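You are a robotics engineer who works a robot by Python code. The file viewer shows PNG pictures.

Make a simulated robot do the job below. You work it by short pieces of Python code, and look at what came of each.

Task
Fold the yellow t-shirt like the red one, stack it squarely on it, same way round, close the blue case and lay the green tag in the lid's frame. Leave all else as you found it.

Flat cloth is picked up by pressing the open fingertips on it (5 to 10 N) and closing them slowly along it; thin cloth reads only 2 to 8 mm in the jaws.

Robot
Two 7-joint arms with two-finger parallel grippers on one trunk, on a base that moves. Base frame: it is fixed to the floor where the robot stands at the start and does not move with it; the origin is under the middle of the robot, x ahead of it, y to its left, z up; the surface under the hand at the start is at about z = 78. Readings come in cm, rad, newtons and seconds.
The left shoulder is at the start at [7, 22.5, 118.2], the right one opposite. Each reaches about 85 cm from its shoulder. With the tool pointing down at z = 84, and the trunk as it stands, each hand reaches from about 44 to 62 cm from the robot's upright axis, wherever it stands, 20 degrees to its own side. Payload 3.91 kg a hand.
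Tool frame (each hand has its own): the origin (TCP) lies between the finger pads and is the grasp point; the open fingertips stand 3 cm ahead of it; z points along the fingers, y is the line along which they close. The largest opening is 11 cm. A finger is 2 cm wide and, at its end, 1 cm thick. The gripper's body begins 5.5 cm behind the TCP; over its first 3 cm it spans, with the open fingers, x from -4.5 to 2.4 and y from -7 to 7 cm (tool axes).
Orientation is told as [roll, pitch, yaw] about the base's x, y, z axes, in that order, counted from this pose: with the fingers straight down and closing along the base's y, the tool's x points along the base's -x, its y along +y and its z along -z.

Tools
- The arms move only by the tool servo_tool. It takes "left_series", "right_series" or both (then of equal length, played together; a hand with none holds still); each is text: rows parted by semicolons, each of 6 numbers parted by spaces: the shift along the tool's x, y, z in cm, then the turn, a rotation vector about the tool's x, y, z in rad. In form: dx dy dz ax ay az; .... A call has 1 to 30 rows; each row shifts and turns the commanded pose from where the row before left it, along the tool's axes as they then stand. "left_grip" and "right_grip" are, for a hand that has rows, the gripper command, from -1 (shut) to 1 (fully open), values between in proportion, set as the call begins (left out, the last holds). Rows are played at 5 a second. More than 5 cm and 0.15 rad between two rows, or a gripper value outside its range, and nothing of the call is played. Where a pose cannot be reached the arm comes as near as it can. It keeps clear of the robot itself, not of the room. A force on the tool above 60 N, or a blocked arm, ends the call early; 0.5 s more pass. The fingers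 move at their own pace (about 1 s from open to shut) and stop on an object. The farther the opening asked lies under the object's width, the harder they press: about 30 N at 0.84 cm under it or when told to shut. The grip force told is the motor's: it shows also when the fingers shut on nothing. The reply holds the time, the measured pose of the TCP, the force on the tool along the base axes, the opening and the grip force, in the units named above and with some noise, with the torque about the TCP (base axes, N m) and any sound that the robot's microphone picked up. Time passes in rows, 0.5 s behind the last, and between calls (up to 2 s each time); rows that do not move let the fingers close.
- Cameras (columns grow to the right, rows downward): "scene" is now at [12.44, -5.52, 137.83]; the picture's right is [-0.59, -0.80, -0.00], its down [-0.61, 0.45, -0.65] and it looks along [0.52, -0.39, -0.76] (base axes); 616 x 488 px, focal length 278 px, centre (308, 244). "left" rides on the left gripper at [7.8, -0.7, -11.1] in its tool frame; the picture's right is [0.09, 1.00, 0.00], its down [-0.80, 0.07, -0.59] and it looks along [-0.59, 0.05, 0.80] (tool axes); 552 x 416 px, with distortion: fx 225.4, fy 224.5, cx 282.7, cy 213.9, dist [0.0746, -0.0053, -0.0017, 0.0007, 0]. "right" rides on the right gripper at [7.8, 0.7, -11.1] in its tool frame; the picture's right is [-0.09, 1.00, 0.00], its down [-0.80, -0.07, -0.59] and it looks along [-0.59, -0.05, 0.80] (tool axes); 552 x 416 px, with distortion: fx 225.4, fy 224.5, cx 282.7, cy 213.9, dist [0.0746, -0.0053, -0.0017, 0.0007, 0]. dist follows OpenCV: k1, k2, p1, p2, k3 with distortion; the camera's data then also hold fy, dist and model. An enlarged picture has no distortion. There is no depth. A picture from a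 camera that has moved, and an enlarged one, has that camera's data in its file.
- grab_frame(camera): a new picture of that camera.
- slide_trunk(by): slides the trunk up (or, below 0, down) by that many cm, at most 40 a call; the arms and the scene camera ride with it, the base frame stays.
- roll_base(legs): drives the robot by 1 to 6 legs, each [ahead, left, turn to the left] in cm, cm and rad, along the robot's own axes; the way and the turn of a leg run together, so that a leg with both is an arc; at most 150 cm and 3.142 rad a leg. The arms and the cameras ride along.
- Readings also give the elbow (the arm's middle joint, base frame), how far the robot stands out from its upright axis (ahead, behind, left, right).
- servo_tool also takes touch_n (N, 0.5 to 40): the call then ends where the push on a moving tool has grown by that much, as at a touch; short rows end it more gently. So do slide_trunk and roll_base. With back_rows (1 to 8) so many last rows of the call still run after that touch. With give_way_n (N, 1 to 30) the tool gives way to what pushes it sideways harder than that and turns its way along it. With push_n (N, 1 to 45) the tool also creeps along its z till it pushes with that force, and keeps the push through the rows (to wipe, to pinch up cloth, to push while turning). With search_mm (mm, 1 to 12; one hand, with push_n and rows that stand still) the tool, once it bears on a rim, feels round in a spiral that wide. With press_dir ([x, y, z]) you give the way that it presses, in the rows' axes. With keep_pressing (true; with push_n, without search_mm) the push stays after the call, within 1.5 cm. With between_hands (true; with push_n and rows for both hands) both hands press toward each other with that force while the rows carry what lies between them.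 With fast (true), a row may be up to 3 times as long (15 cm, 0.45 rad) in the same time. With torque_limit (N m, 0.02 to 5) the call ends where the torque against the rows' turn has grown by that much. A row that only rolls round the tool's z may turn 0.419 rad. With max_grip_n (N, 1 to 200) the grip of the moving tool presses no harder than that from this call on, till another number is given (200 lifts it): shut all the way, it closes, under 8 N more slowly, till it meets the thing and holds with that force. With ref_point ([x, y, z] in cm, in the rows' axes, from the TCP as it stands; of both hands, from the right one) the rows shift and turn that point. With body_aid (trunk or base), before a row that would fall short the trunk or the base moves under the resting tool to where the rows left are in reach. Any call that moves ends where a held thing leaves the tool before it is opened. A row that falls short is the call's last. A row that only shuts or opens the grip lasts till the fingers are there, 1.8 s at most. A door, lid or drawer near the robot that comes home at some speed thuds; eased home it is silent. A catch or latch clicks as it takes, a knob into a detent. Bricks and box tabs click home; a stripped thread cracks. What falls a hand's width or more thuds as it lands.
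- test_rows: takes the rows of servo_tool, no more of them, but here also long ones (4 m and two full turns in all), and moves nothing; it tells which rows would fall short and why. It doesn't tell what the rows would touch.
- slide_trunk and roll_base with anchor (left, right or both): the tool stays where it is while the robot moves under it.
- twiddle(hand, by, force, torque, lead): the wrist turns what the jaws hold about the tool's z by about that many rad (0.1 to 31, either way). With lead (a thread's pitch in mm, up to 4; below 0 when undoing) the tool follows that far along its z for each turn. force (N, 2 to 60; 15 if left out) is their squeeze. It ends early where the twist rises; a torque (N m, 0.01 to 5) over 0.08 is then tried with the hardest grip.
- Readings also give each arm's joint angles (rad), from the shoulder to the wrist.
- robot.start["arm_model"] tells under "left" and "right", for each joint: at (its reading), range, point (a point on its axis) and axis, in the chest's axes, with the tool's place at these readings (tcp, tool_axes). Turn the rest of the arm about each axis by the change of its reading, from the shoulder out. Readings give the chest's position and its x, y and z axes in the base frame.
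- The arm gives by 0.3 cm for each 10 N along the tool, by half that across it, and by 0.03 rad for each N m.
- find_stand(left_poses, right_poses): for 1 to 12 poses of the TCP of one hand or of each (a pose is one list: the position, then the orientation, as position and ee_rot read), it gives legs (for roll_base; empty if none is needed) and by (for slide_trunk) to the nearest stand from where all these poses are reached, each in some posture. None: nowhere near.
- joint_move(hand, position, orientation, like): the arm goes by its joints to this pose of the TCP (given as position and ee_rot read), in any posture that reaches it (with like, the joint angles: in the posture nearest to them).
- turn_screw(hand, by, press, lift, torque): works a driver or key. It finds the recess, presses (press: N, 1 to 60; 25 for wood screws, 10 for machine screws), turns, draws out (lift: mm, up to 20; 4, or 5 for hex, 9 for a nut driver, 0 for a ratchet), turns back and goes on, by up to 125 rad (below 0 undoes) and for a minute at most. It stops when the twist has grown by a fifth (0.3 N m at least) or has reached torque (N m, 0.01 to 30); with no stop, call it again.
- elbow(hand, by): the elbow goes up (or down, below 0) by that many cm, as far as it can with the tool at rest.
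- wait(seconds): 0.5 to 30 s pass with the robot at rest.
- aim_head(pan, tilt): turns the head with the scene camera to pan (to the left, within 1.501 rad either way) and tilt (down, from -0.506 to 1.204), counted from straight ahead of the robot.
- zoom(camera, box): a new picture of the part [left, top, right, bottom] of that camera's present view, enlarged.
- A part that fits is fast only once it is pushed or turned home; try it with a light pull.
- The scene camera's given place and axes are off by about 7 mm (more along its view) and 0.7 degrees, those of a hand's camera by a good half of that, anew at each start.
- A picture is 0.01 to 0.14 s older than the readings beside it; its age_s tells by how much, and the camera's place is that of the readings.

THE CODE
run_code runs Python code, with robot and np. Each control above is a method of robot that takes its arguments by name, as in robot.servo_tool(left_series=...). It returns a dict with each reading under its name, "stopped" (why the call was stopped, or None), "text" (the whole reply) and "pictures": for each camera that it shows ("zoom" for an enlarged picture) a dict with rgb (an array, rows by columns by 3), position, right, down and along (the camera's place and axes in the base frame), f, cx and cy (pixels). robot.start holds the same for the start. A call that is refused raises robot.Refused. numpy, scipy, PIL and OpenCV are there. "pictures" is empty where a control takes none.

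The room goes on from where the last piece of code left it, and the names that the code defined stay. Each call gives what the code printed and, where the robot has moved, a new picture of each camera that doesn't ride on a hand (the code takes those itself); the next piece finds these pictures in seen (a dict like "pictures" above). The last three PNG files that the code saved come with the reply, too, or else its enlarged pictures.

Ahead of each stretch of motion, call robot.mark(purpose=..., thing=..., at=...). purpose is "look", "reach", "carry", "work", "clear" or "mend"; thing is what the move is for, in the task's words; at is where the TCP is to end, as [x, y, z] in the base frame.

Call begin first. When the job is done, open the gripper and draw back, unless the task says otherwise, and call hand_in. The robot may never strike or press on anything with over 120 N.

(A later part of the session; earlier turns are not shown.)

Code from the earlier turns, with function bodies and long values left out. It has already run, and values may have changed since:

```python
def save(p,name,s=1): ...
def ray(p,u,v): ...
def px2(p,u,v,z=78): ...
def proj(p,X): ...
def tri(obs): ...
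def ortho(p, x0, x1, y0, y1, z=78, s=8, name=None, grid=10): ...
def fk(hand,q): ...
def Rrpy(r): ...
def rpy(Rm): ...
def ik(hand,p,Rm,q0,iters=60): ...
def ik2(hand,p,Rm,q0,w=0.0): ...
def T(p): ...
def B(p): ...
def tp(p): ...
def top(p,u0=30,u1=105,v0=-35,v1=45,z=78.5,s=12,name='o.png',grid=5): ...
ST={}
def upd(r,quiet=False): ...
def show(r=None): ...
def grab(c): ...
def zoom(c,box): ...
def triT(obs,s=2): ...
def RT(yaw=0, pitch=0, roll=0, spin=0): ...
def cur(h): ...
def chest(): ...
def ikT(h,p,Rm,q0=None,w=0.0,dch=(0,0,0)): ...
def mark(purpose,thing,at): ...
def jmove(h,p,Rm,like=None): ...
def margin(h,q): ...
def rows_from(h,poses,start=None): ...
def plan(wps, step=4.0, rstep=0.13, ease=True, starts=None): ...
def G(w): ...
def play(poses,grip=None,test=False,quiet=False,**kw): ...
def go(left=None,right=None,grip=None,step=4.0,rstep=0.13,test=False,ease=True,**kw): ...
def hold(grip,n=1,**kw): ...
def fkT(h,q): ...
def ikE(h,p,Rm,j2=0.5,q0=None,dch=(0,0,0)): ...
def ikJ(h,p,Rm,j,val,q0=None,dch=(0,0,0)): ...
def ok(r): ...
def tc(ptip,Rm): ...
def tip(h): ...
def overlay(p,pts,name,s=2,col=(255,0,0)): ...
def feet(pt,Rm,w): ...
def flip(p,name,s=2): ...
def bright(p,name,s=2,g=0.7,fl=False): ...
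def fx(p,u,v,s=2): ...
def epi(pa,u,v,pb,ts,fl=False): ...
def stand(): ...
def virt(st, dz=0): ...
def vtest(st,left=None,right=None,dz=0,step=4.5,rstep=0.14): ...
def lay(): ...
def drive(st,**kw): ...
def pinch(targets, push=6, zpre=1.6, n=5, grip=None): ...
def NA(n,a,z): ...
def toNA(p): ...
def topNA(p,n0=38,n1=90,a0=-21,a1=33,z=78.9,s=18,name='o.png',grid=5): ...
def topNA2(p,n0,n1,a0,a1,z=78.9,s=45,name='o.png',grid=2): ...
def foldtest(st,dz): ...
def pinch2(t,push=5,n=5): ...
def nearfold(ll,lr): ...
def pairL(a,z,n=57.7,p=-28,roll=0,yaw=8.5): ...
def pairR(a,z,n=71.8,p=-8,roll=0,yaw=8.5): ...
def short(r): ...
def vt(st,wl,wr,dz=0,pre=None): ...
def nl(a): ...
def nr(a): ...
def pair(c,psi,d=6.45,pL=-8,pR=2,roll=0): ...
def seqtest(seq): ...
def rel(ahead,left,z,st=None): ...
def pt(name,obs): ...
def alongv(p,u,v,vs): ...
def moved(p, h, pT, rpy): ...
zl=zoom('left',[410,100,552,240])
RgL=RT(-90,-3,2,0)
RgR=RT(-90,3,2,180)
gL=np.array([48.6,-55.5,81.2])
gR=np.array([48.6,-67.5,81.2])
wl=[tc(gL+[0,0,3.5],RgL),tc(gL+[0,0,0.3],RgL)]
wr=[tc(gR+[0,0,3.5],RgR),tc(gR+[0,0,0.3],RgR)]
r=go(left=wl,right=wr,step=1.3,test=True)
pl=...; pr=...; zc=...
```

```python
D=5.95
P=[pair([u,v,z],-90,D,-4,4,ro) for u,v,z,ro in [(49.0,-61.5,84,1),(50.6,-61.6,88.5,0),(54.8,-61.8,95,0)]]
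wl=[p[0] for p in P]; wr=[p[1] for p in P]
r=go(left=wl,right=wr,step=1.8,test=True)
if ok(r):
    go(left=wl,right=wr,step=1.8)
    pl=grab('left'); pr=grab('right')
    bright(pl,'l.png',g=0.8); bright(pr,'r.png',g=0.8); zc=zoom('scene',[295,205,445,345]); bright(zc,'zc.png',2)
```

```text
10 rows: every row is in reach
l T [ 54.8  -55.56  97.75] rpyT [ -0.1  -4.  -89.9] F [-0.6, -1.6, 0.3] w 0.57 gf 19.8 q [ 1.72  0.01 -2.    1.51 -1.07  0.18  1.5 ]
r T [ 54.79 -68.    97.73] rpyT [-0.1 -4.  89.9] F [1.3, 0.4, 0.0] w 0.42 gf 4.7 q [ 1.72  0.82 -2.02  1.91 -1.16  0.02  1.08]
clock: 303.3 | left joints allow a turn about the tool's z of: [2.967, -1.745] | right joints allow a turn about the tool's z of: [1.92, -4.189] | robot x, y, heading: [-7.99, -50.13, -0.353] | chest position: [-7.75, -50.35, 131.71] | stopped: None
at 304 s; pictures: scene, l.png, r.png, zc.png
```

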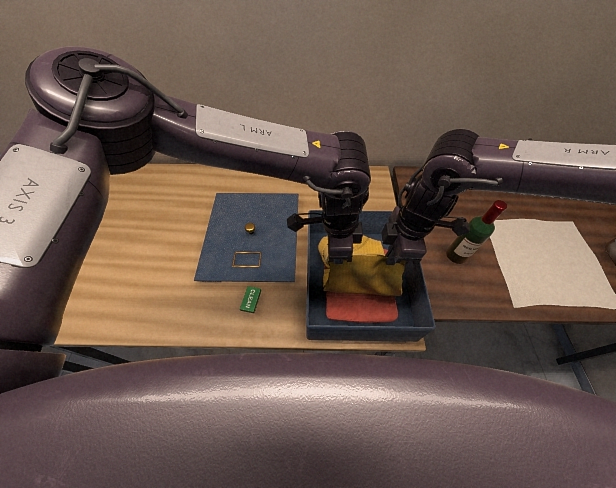

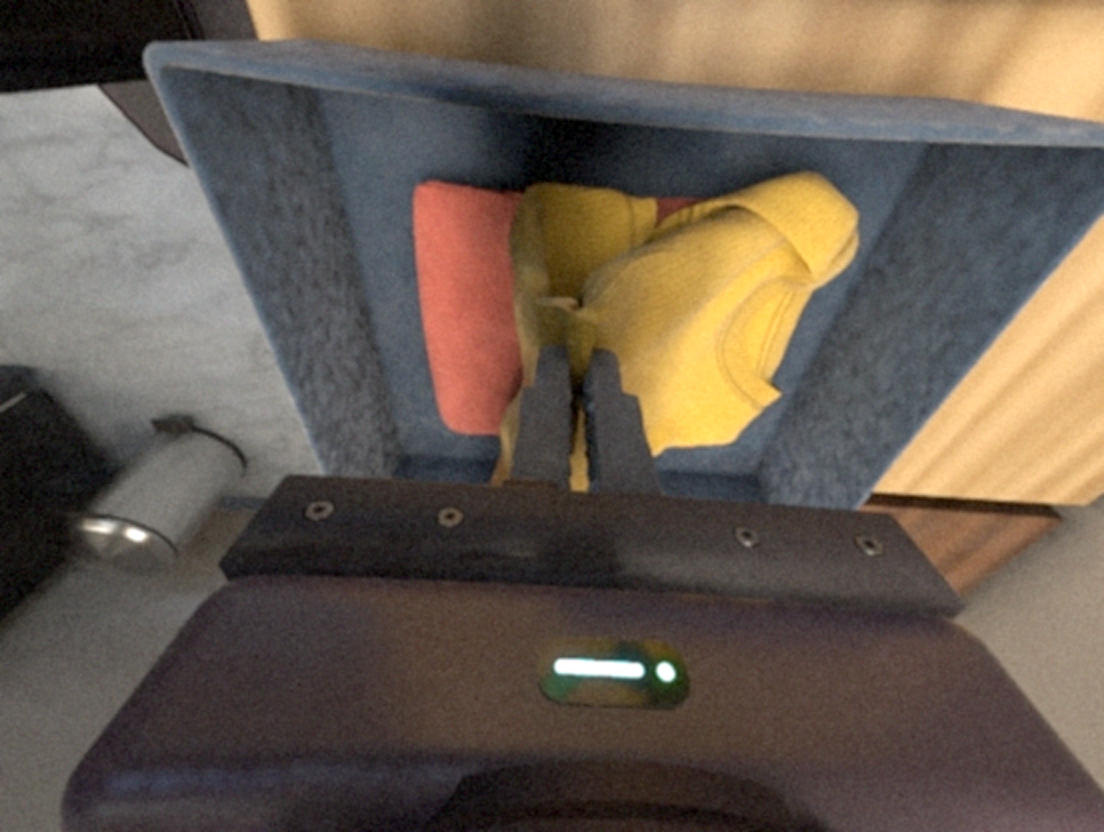

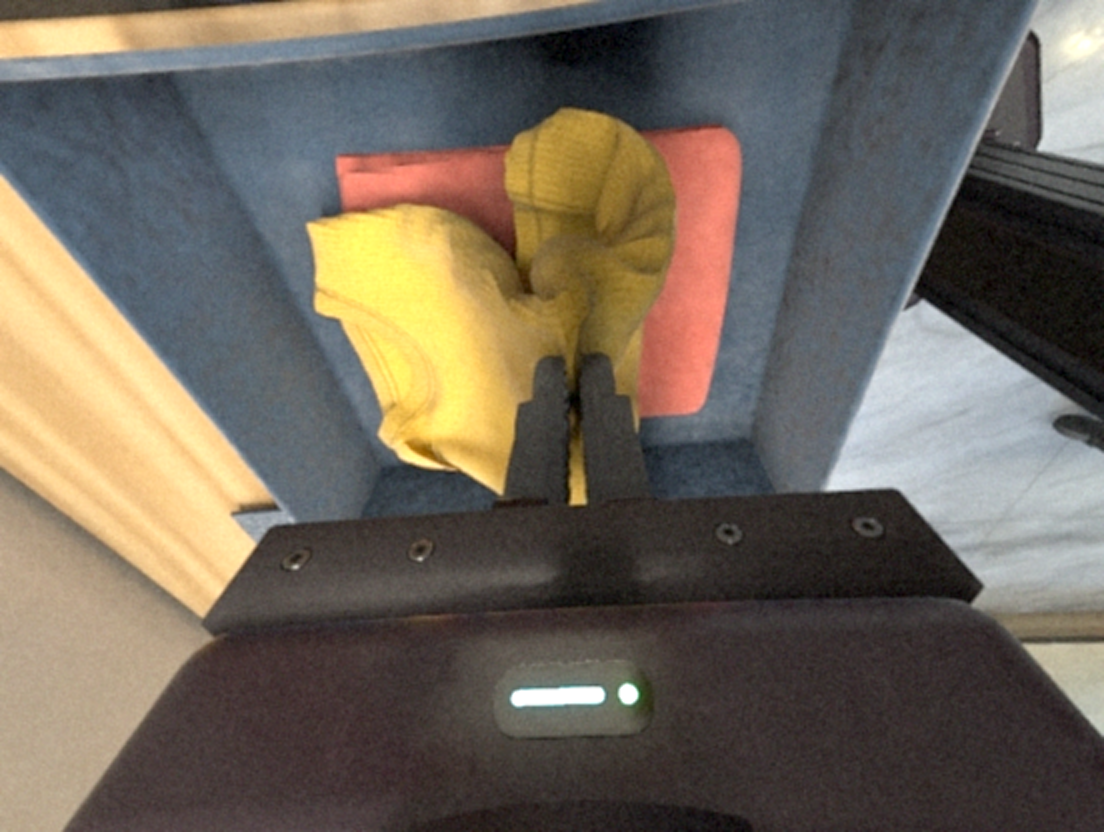

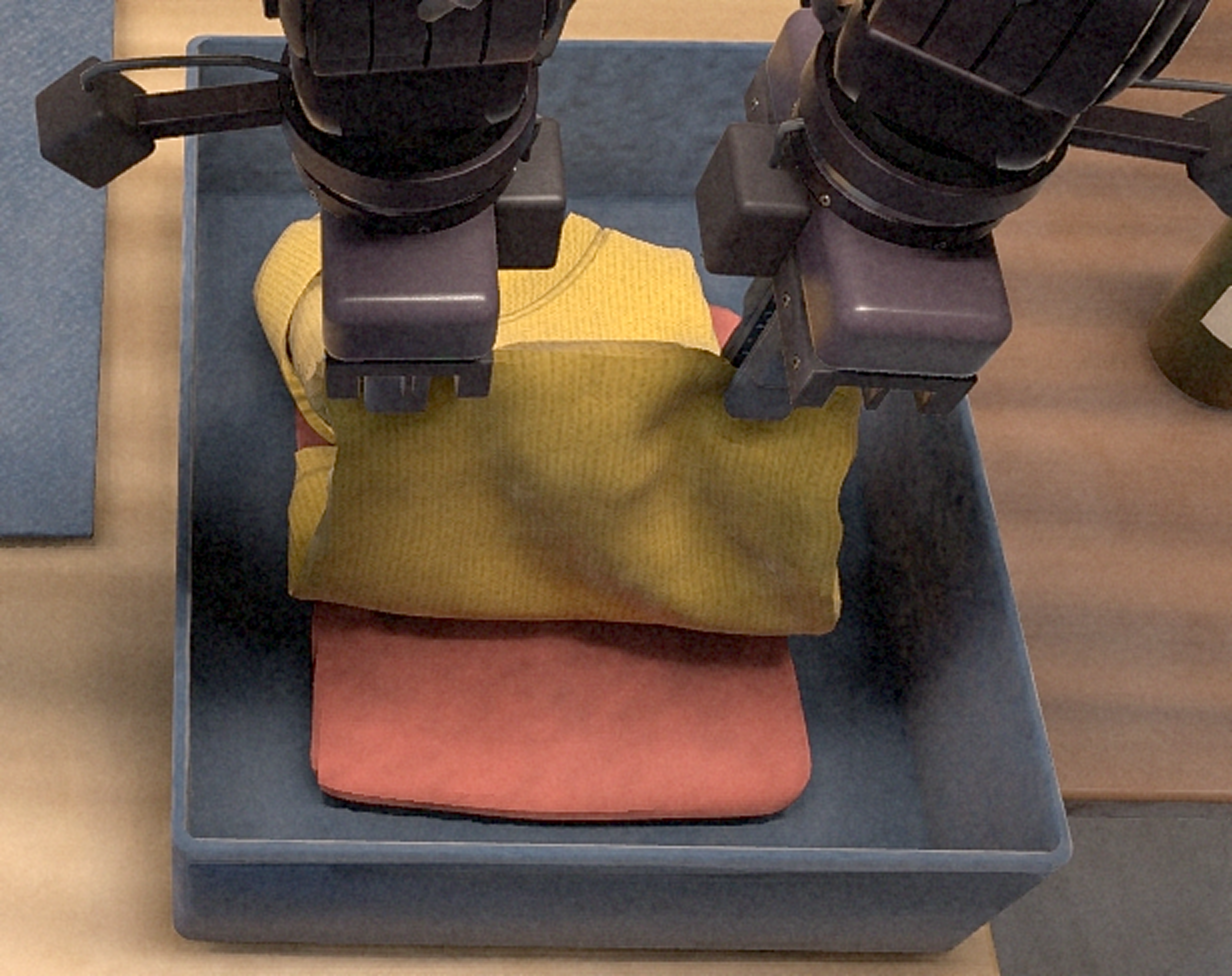

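```python
P=[pair([u,v,z],-90,D,-5,4,0) for u,v,z in [(60.3,-61.9,99.8),(65.2,-62.1,103.2),(67.3,-62.3,105)]]
wl=[p[0] for p in P]; wr=[p[1] for p in P]
r=go(left=wl,right=wr,step=1.8,test=True)
if ok(r):
    go(left=wl,right=wr,step=1.8)
    pl=grab('left'); pr=grab('right')
    bright(pl,'l.png',g=0.8); bright(pr,'r.png',g=0.8); zc=zoom('scene',[295,165,455,305]); bright(zc,'zc.png',2)
```

```text
11 rows: every row is in reach
l T [ 67.25 -56.   108.02] rpyT [  0.3  -4.9 -90.2] F [-0.2, -3.0, 1.6] w 0.57 gf 19.3 q [ 1.85 -0.17 -2.05  0.95 -1.2   0.56  1.15]
r T [ 67.31 -68.53 107.95] rpyT [ 0.  -4.1 89.9] F [-1.4, 0.5, 1.2] w 0.42 gf 5.2 q [ 1.9   0.57 -2.03  1.41 -1.28  0.36  0.85]
clock: 307.0 | left joints allow a turn about the tool's z of: [4.712, -2.094] | right joints allow a turn about the tool's z of: [2.269, -4.014] | robot x, y, heading: [-7.99, -50.13, -0.353] | chest position: [-7.66, -50.38, 132.07] | stopped: None
at 307 s; pictures: scene, l.png, r.png, zc.png
```

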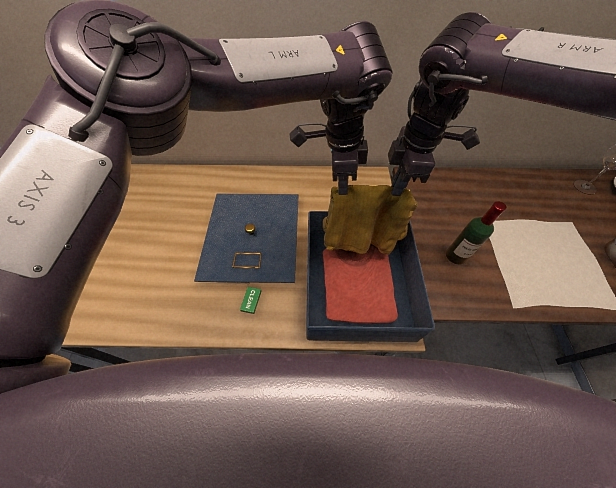

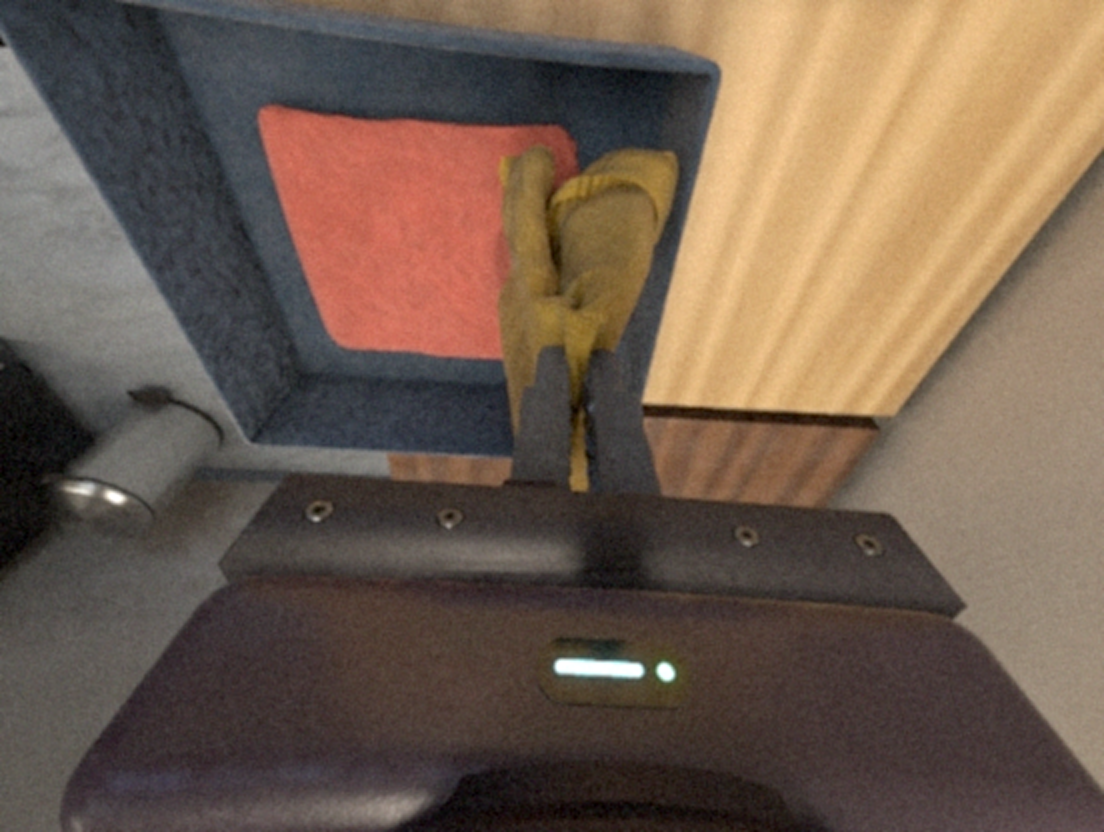

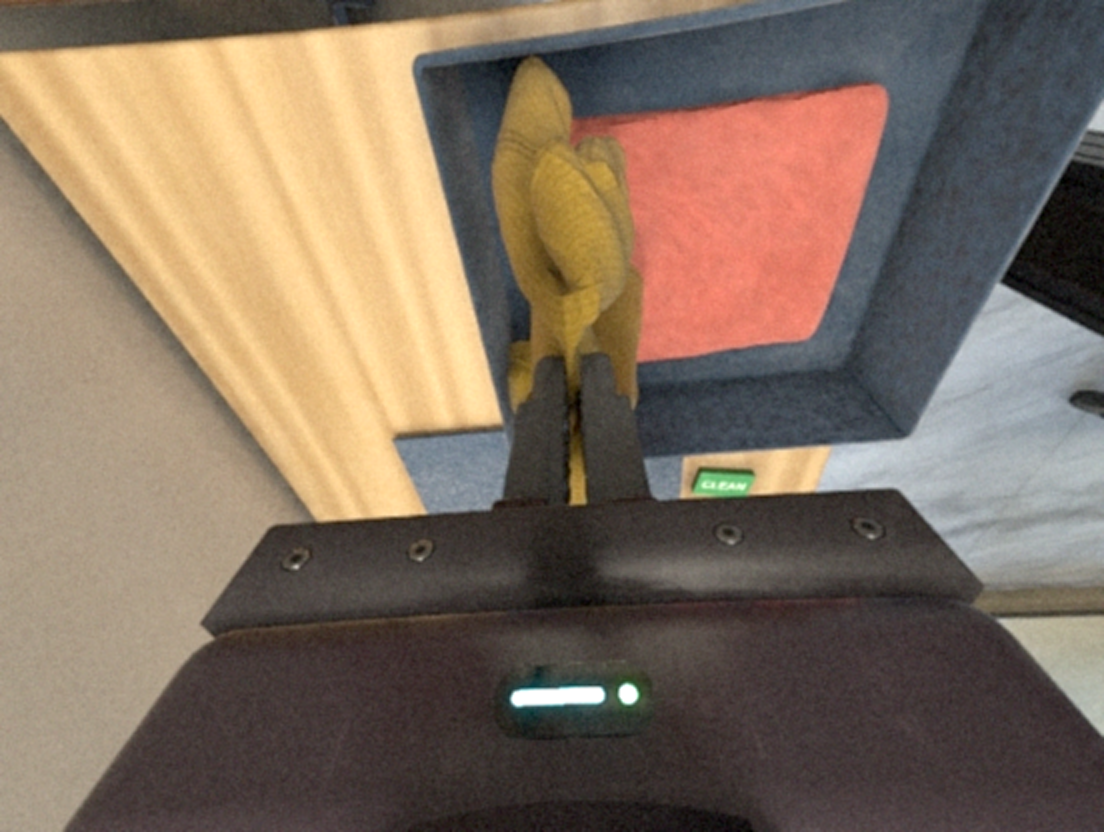

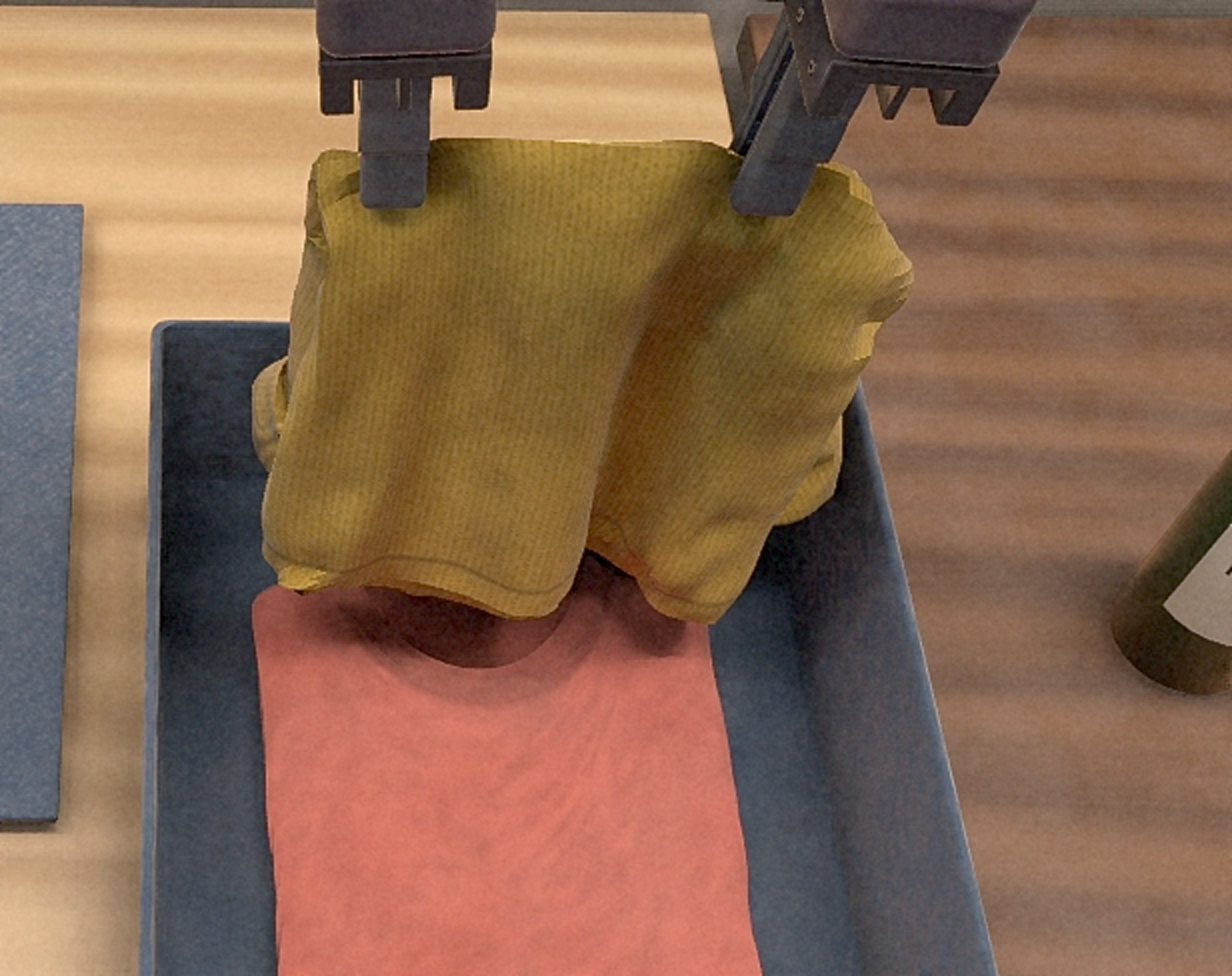

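```python
def alongu(p,u,v,us):
    o,d=ray(p,u/2,v/2); o=T(o); d=T(d)
    return [(uu,(o+d*(uu-o[0])/d[0])[1:].round(1).tolist()) for uu in us]
pt('R chest out',[(pr,533,58),(zc,836,490)]); pt('R chest out b',[(pr,533,58),(zc,841,420)])
pt('R bulge top',[(pr,556,143),(zc,913,275)]); pt('hem R',[(pr,600,139),(zc,722,620)]); pt('hem L',[(pl,502,160),(zc,282,584)])
pt('L cap',[(pl,675,155),(zc,254,400)]); pt('L cap2',[(pl,675,155),(pr,512,400)])
for nm,(u,v) in dict(chestR=(836,490),chestRlow=(785,525),hemR=(722,620),hemMid=(540,618),hemL=(282,584),capL=(252,410)).items(): print(nm,alongu(zc,u,v,(64,66,68,70)))
zr=zoom('right',[210,15,350,190]); bright(zr,'zr.png',2,g=0.7); zl=zoom('left',[230,55,370,200]); bright(zl,'zl.png',2,g=0.7)
```

```text
R chest out [ 68.23 -76.1   86.26] [0.25, 0.25]
R chest out b [ 68.38 -75.72  90.22] [0.39, 0.39]
R bulge top [ 67.08 -74.39 100.56] [0.09, 0.09]
hem R [ 64.44 -71.79  82.54] [0.42, 0.42]
hem L [ 63.1  -53.99  86.62] [0.03, 0.03]
L cap [ 74.05 -53.28  83.88] [0.08, 0.08]
L cap2 [ 73.56 -53.01  85.88] [0.06, 0.06]
chestR [(64, [-73.8, 92.2]), (66, [-75.0, 89.3]), (68, [-76.3, 86.4]), (70, [-77.5, 83.5])]
chestRlow [(64, [-72.6, 89.8]), (66, [-73.8, 86.8]), (68, [-74.9, 83.8]), (70, [-76.1, 80.8])]
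hemR [(64, [-72.0, 82.8]), (66, [-73.1, 79.4]), (68, [-74.3, 76.1]), (70, [-75.4, 72.7])]
hemMid [(64, [-64.7, 82.8]), (66, [-65.4, 79.4]), (68, [-66.2, 76.0]), (70, [-66.9, 72.7])]
hemL [(64, [-54.1, 85.2]), (66, [-54.3, 81.9]), (68, [-54.6, 78.6]), (70, [-54.8, 75.4])]
capL [(64, [-52.4, 96.6]), (66, [-52.6, 93.9]), (68, [-52.7, 91.2]), (70, [-52.9, 88.6])]
at 307 s; pictures: zr.png, zl.png
```

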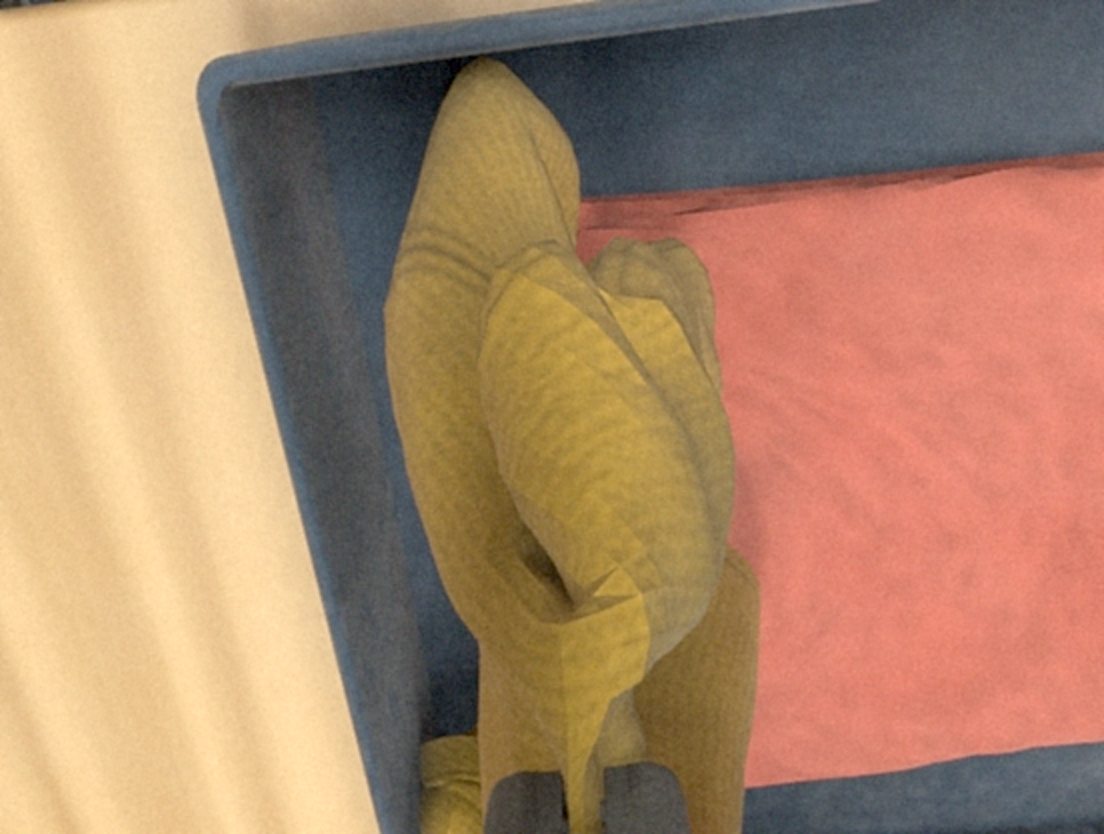

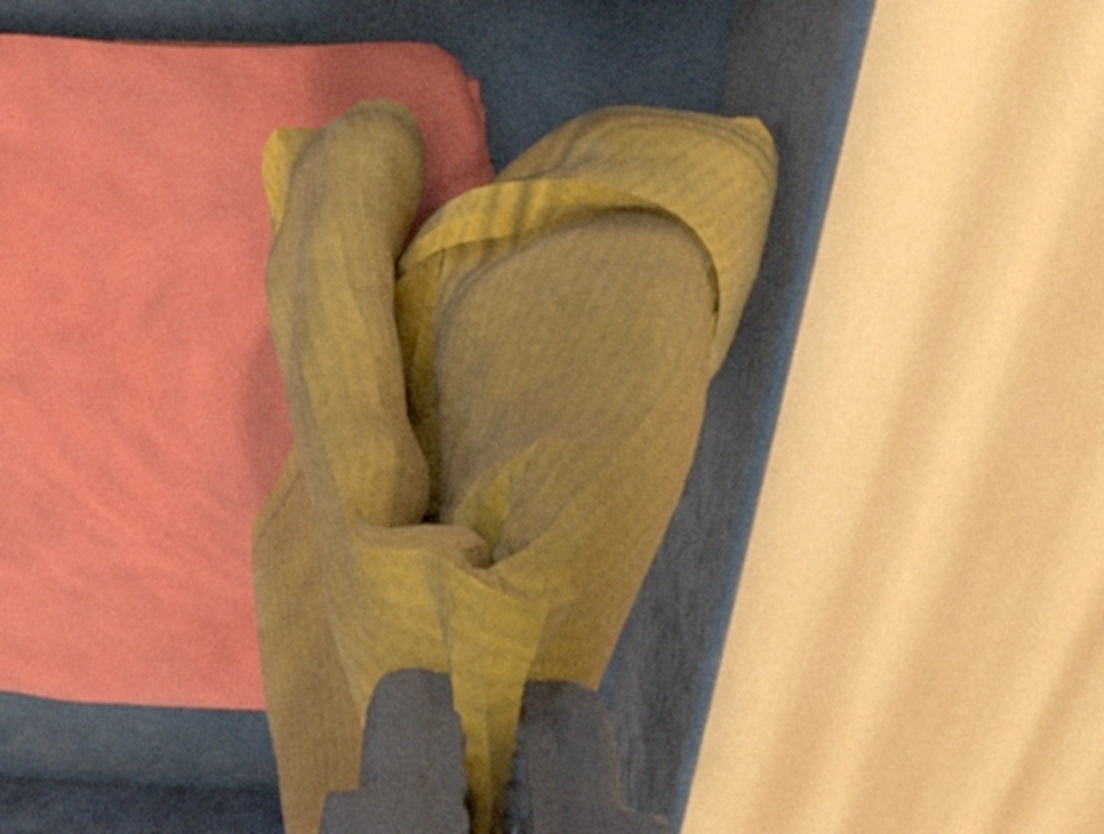

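```python
print(ST['trunk travel left (down, up)'],ST['stands out'],ST['head pan, tilt'])
```

```text
[-81.6, 12.4] [62.0, 26.0, 29.0, 45.0] [-0.002, 0.998]
at 307 s; pictures: none, as the robot has not moved
```

```python
s0=stand(); Vc=5
def line(st,dz,pts,d=6.4,pL=-6,pR=6): return [(st,dz,pair([u,Vc,z],-90,d,pL,pR)) for u,z in pts]
base=[(s0,0,pair([66,-62.3,116],-90,D,-5,4))]
for su in (8,12,15):
    st=[su,Vc,0]
    r=seqtest(base+line(st,0,[(50,112),(43,104),(44,100),(52,92),(60,84),(64,80.5),(64,86),(48,86),(46,79.5)])); print('lay',su,short(r))
for su,dz in ((21,0),(21,-8),(21,-14),(19,-10),(23,-8)):
    st=[su,Vc,0]
    r=seqtest(base+line([12,Vc,0],0,[(55,100),(46,80),(55,94)])+line(st,dz,[(72,94),(80,87),(84,82),(84,78.4)],7,-12,12)); print('hem',su,dz,short(r))
```

```text
lay 8 every row is in reach
lay 12 every row is in reach
lay 15 every row is in reach
hem 21 0 left hand would fall short: row 8 (row 8: joint 3 at its end (1 is at the shoulder); short by 1.0 cm and 0.0 rad; another posture of the arm reaches the last pose) / right hand would fall short: row 8 (row 8: joint 3 at its end (1 i
hem 21 -8 every row is in reach
hem 21 -14 every row is in reach
hem 19 -10 every row is in reach
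hem 23 -8 every row is in reach
at 307 s; pictures: scene
```

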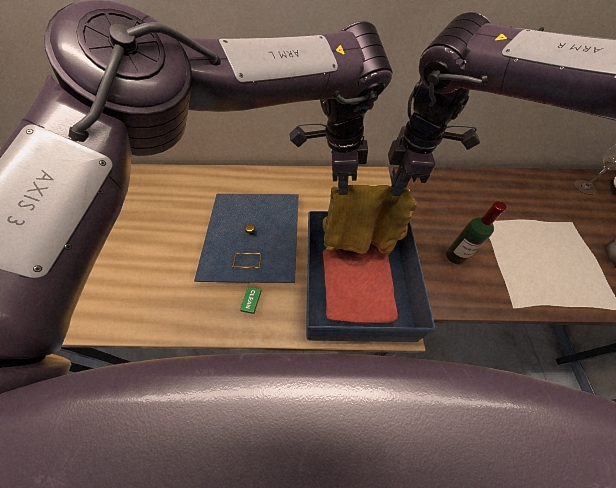

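```python
for su,dz in ((19,-10),(17,-10),(17,-12),(16,-14),(15,-14),(18,-7)):
    st=[su,Vc,0]
    r=seqtest(base+line(st,dz,[(60,100),(50,88),(46,79.3),(46,85),(55,94),(72,94),(80,87),(84,82),(84,78.4)],7,-12,12)); print('hem',su,dz,short(r))
```

```text
hem 19 -10 every row is in reach
hem 17 -10 left hand would fall short: row 10 (row 10: joint 3 at its end (1 is at the shoulder); short by 1.3 cm and 0.0 rad; another posture of the arm reaches the last pose) / right hand would fall short: row 10 (row 10: joint 3 at its end 
hem 17 -12 every row is in reach
hem 16 -14 left hand would fall short: row 10 (row 10: joint 3 at its end (1 is at the shoulder); short by 2.1 cm and 0.0 rad; another posture of the arm reaches the last pose) / right hand would fall short: row 10 (row 10: joint 3 at its end 
hem 15 -14 left hand would fall short: row 9, 10 (row 9: joint 3 at its end (1 is at the shoulder); short by 1.1 cm and 0.0 rad; another posture of the arm reaches the last pose) / right hand would fall short: row 9, 10 (row 9: joint 3 at its 
hem 18 -7 left hand would fall short: row 10 (row 10: joint 3 at its end (1 is at the shoulder); short by 1.2 cm and 0.0 rad; another posture of the arm reaches the last pose) / right hand would fall short: row 10 (row 10: joint 3 at its end
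at 307 s; pictures: scene
```

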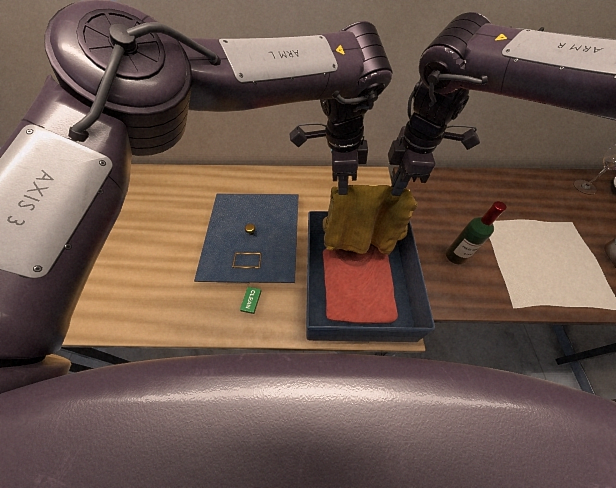

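```python
Vc=4
P=[pair([u,v,z],-90,D,-5,4,0) for u,v,z in [(65.3,-61.2,108),(64,-60.3,113),(61,-58,117.5),(55,-53,118),(50,-49.7,116)]]
wl=[p[0] for p in P]; wr=[p[1] for p in P]
r=go(left=wl,right=wr,step=2.6,test=True)
if ok(r):
    mark('mend','yellow t-shirt',[64,Vc+6,83])
    r=go(left=wl,right=wr,step=2.6)
    if not r['stopped'] and ST['right_grip_width']>0.25:
        drive([13,Vc,0])
    pl=grab('left'); pr=grab('right')
    bright(pl,'l.png',g=0.8); bright(pr,'r.png',g=0.8); zc=zoom('scene',[220,150,400,330]); bright(zc,'zc.png',2)
```

```text
13 rows: every row is in reach
l T [ 49.93 -43.54 119.06] rpyT [ -0.2  -4.9 -89.7] F [-0.3, -1.1, -0.2] w 0.57 gf 19.5 q [ 2.29  0.48 -1.9   2.03 -1.2   0.57  1.56]
r T [ 49.93 -55.85 119.1 ] rpyT [ 0.  -4.  89.9] F [-0.6, 0.6, 0.1] w 0.42 gf 4.9 q [ 2.33  0.51 -1.95  2.06 -1.19  0.58  1.58]
clock: 311.1 | left joints allow a turn about the tool's z of: [4.887, -1.396] | right joints allow a turn about the tool's z of: [1.396, -4.887] | robot x, y, heading: [-7.99, -50.13, -0.353] | chest position: [-7.79, -50.16, 132.05] | stopped: None
l T [ 52.3   10.36 119.1 ] rpyT [ -0.2  -5.2 -90.6] F [0.8, -1.3, 0.6] w 0.57 gf 20.2 q [ 2.29  0.49 -1.9   2.03 -1.2   0.58  1.56]
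r T [ 52.13  -1.93 119.1 ] rpyT [ 0.1 -4.  89.1] F [-1.6, 1.5, 1.4] w 0.42 gf 4.4 q [ 2.33  0.51 -1.95  2.06 -1.19  0.58  1.58]
clock: 315.4 | robot x, y, heading: [13.24, 0.01, -0.365] | chest position: [13.98, -0.14, 132.05] | stopped: None
stand [12.35  4.78  0.19]
at 316 s; pictures: scene, l.png, r.png, zc.png
```

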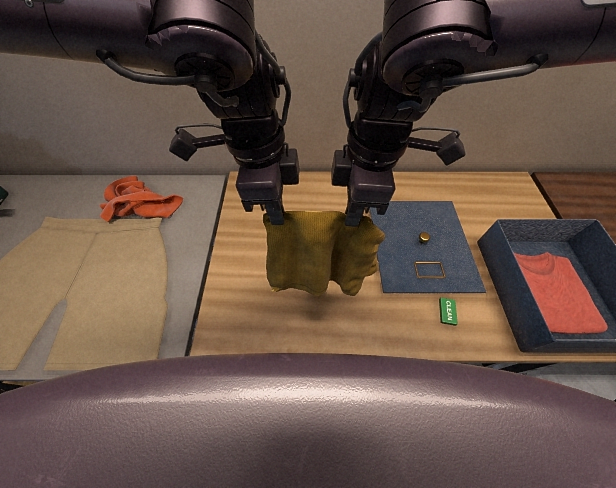

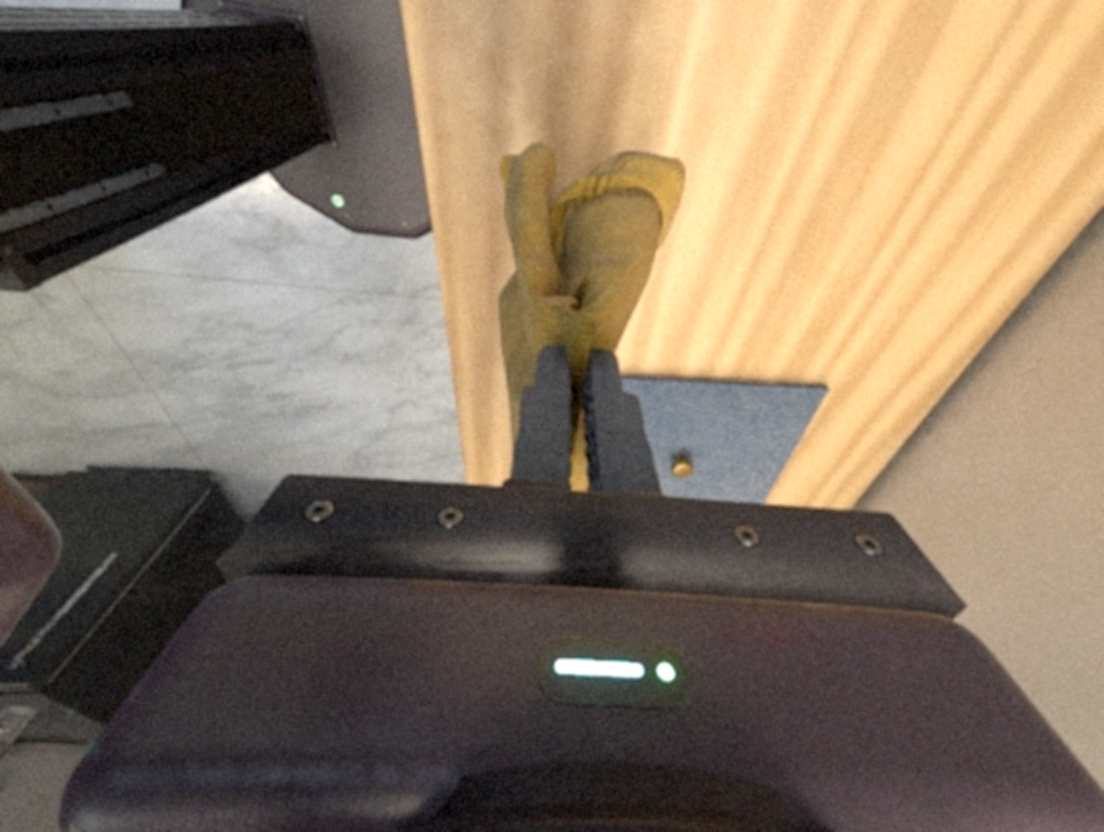

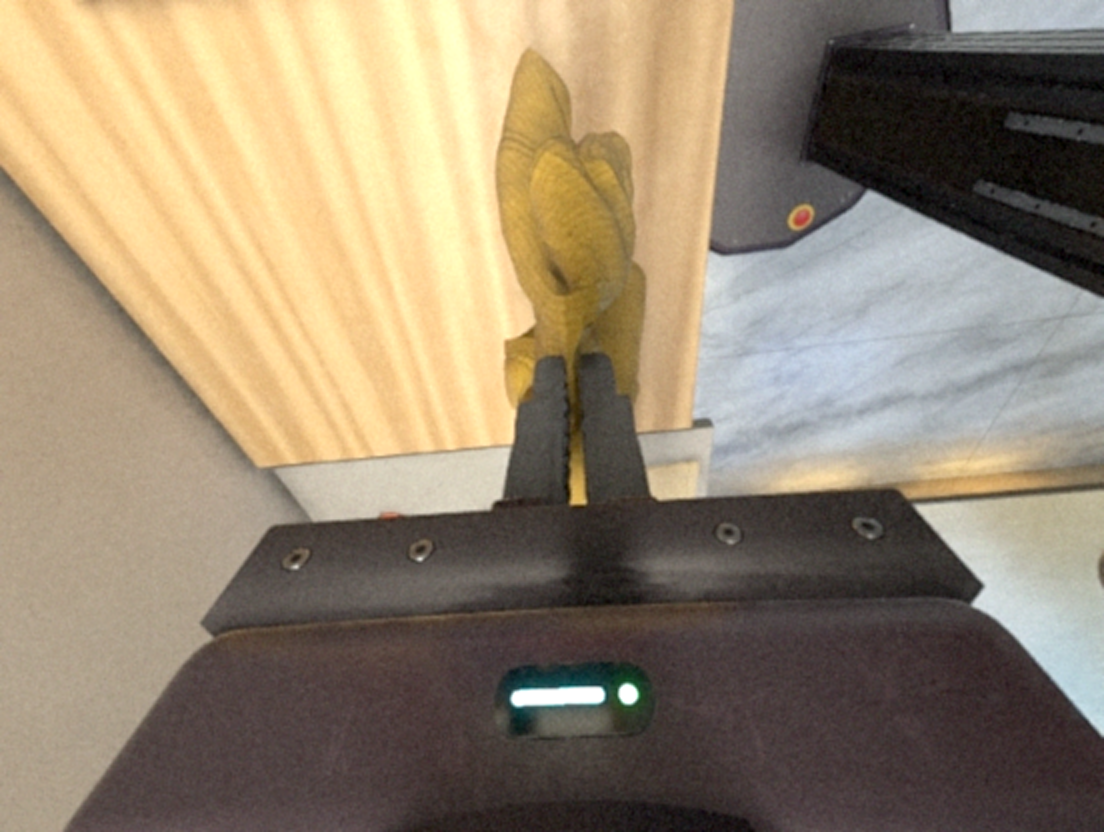

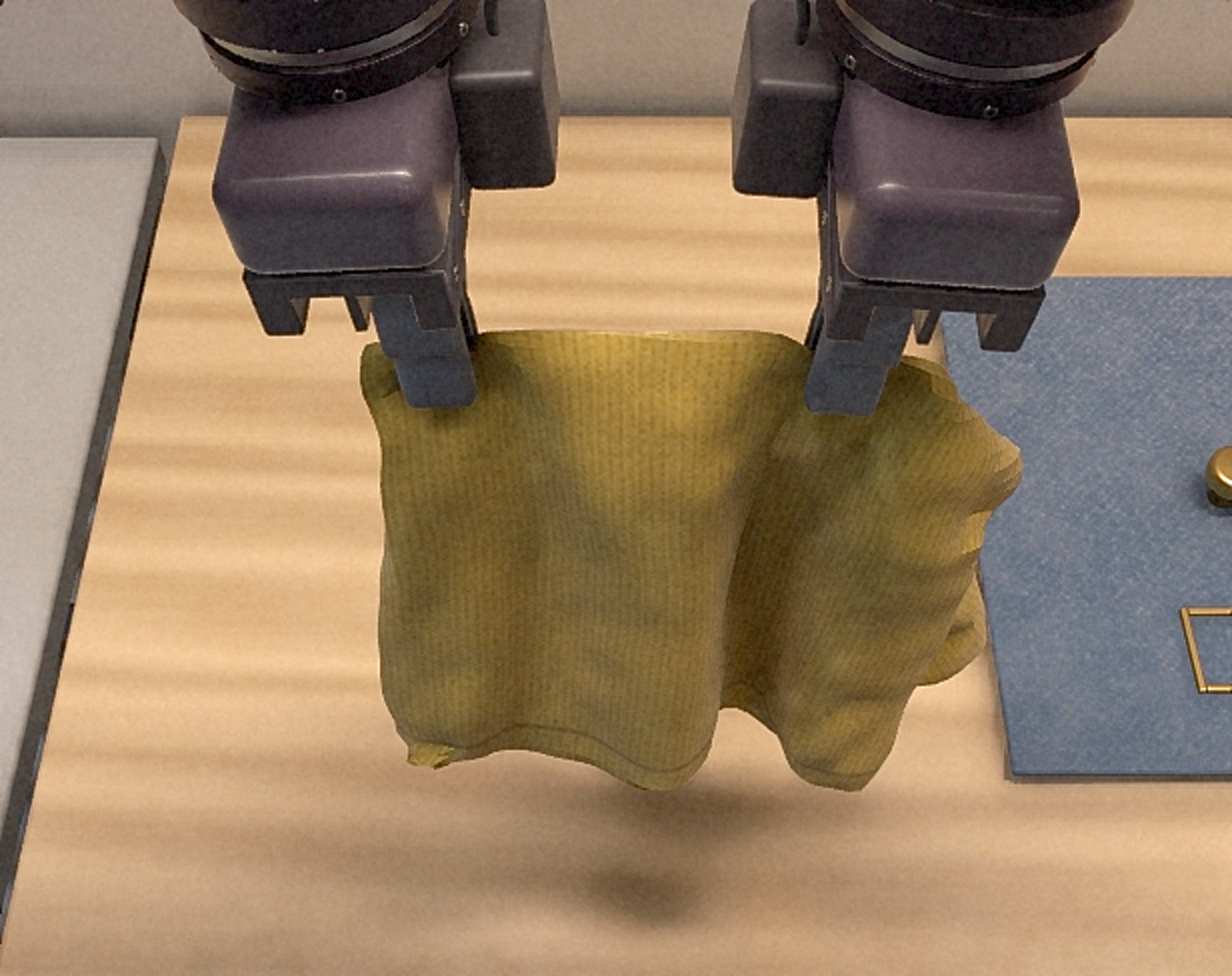

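```python
Vc=5.5
pts=[(45,110),(39.5,104),(38.8,101),(41.5,99.2),(46,96.5),(52,91),(58.5,85),(62.5,81.8),(63.8,80.6)]
P=[pair([u,Vc,z],-90,D,-6,5,0) for u,z in pts]
wl=[p[0] for p in P]; wr=[p[1] for p in P]
r=go(left=wl,right=wr,step=2.2,test=True)
if ok(r):
    go(left=wl,right=wr,step=2.2)
    pl=grab('left'); pr=grab('right')
    bright(pl,'l.png',g=0.8); bright(pr,'r.png',g=0.8); zc=zoom('scene',[230,230,390,370]); bright(zc,'zc.png',2)
```

```text
26 rows: every row is in reach
l T [63.79 11.79 83.61] rpyT [ -0.2  -6.1 -90.1] F [-0.8, -0.6, 1.2] w 0.57 gf 19.1 q [ 1.46  0.22 -2.21  1.24 -0.81  0.14  1.1 ]
r T [63.87 -0.77 83.58] rpyT [ 0.1 -5.  90.1] F [-0.4, 1.1, 1.4] w 0.44 gf 5.0 q [ 1.47  0.16 -2.24  1.22 -0.81  0.16  1.15]
clock: 321.6 | left joints allow a turn about the tool's z of: [4.363, -4.189] | right joints allow a turn about the tool's z of: [4.014, -4.363] | robot x, y, heading: [13.24, 0.02, -0.365] | chest position: [14.08, -0.24, 132.06] | stopped: None
at 322 s; pictures: scene, l.png, r.png, zc.png
```

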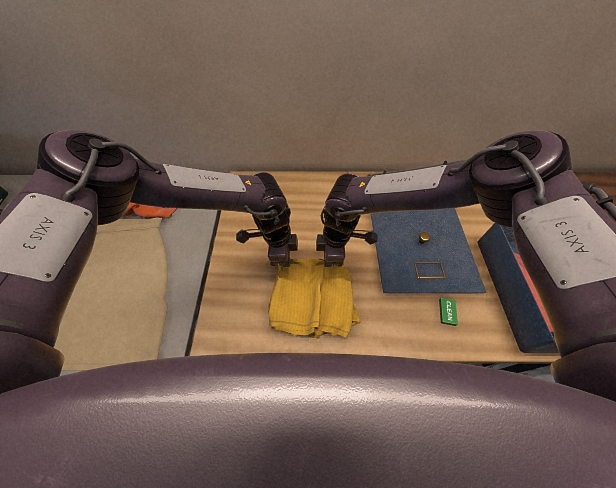

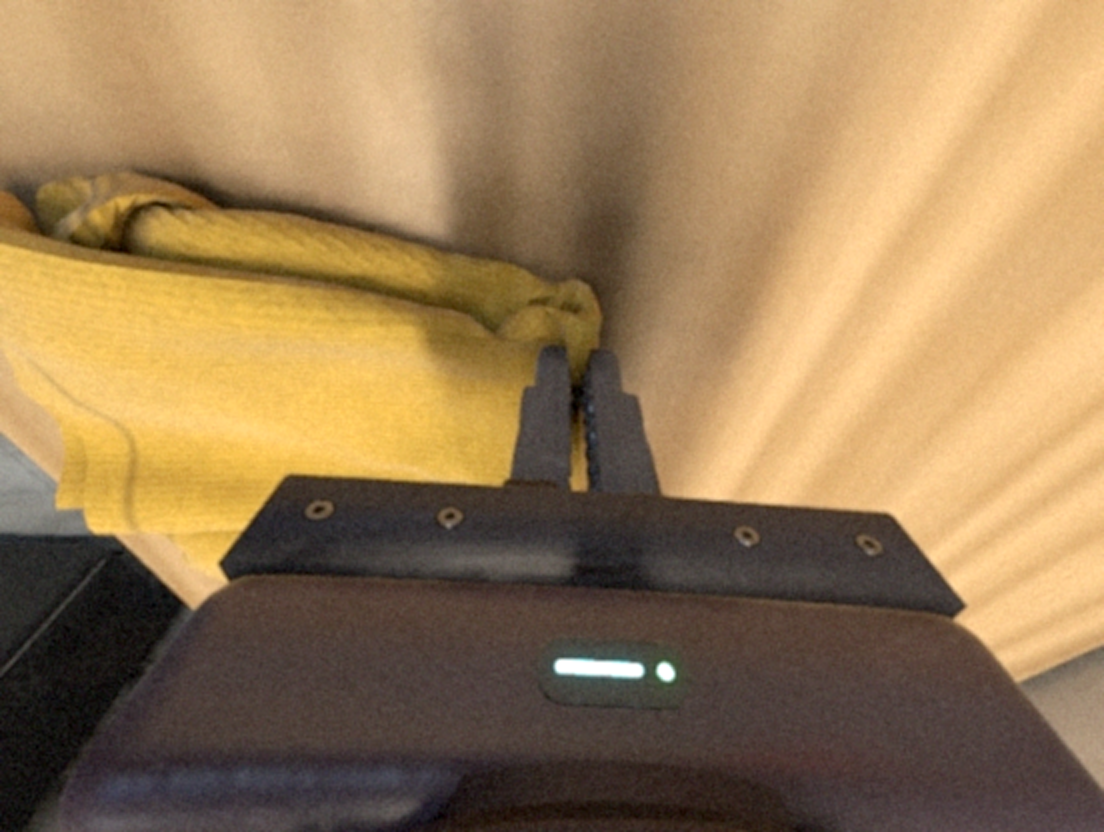

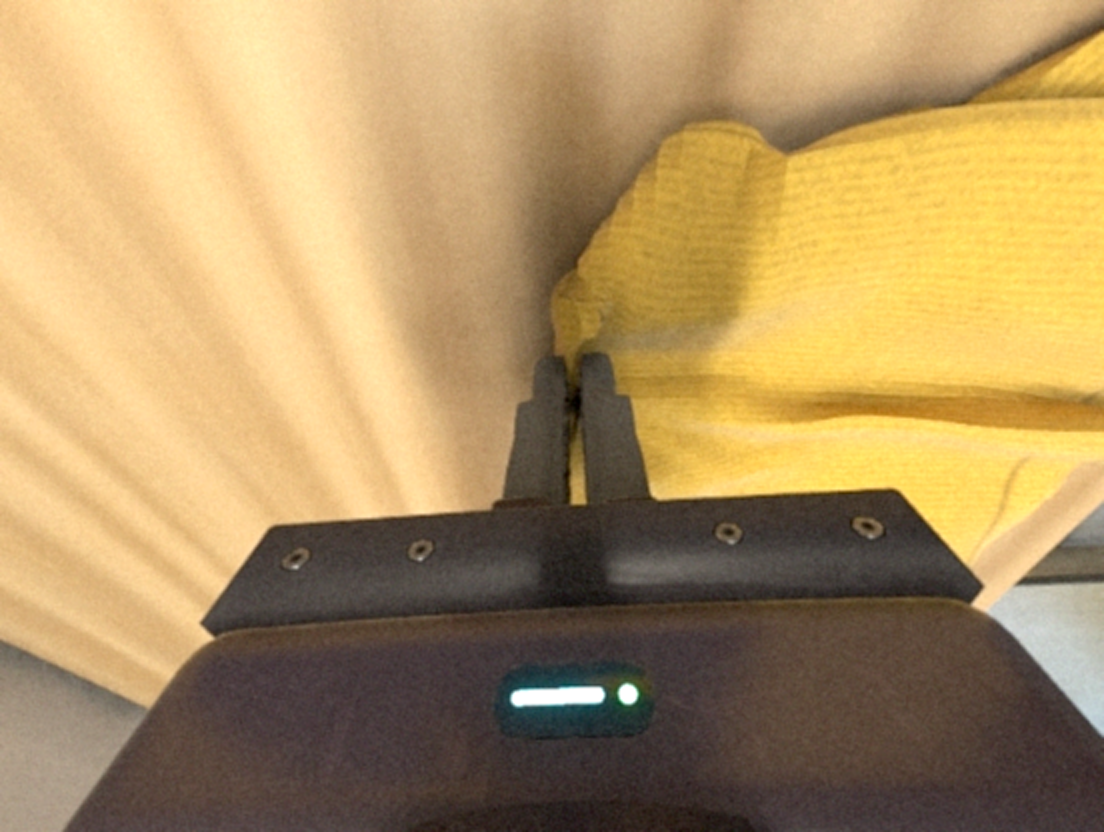

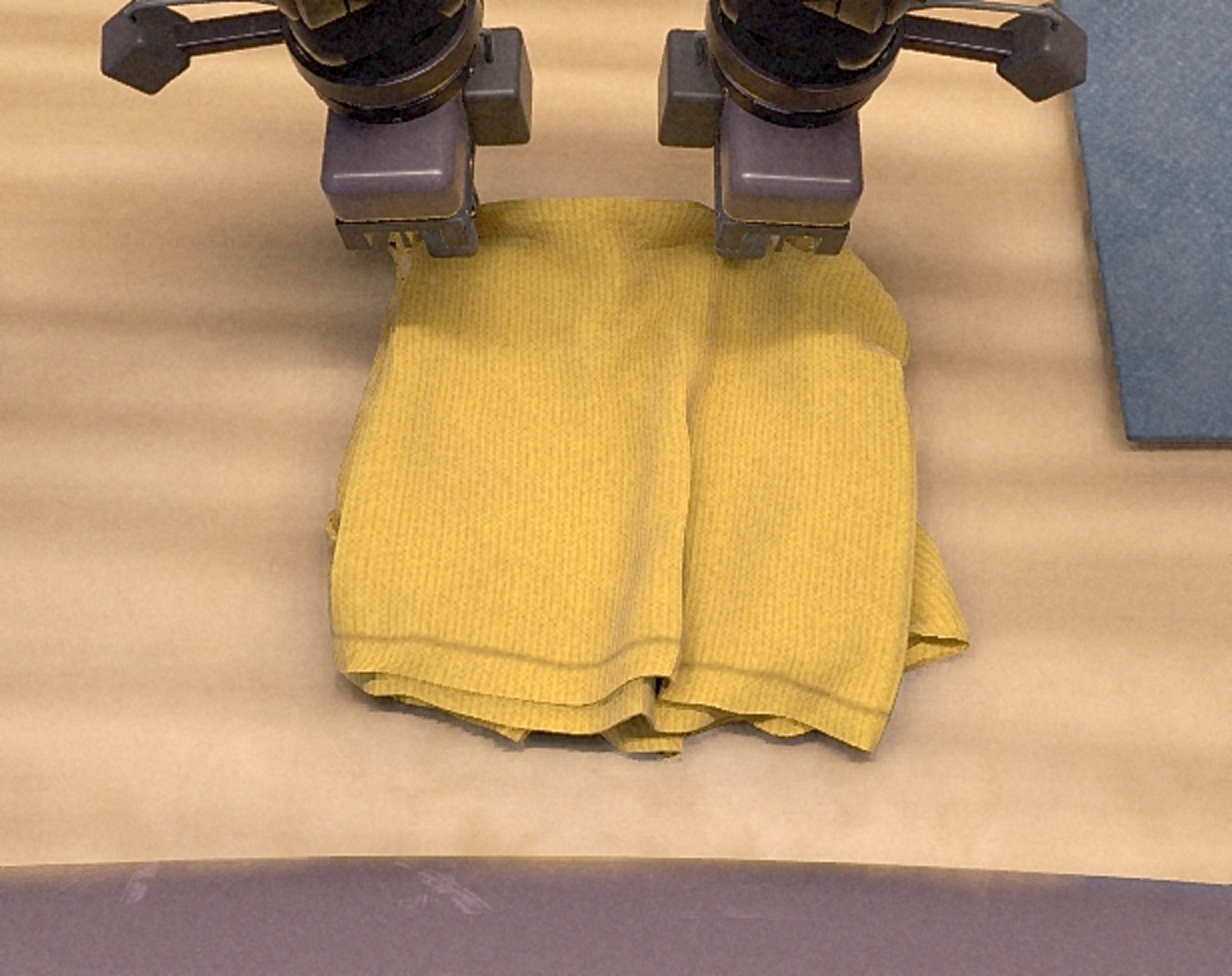

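```python
top(zc,36,72,-14,22,80.3,24,'tc.png')
```

```text
at 322 s; pictures: tc.png
```

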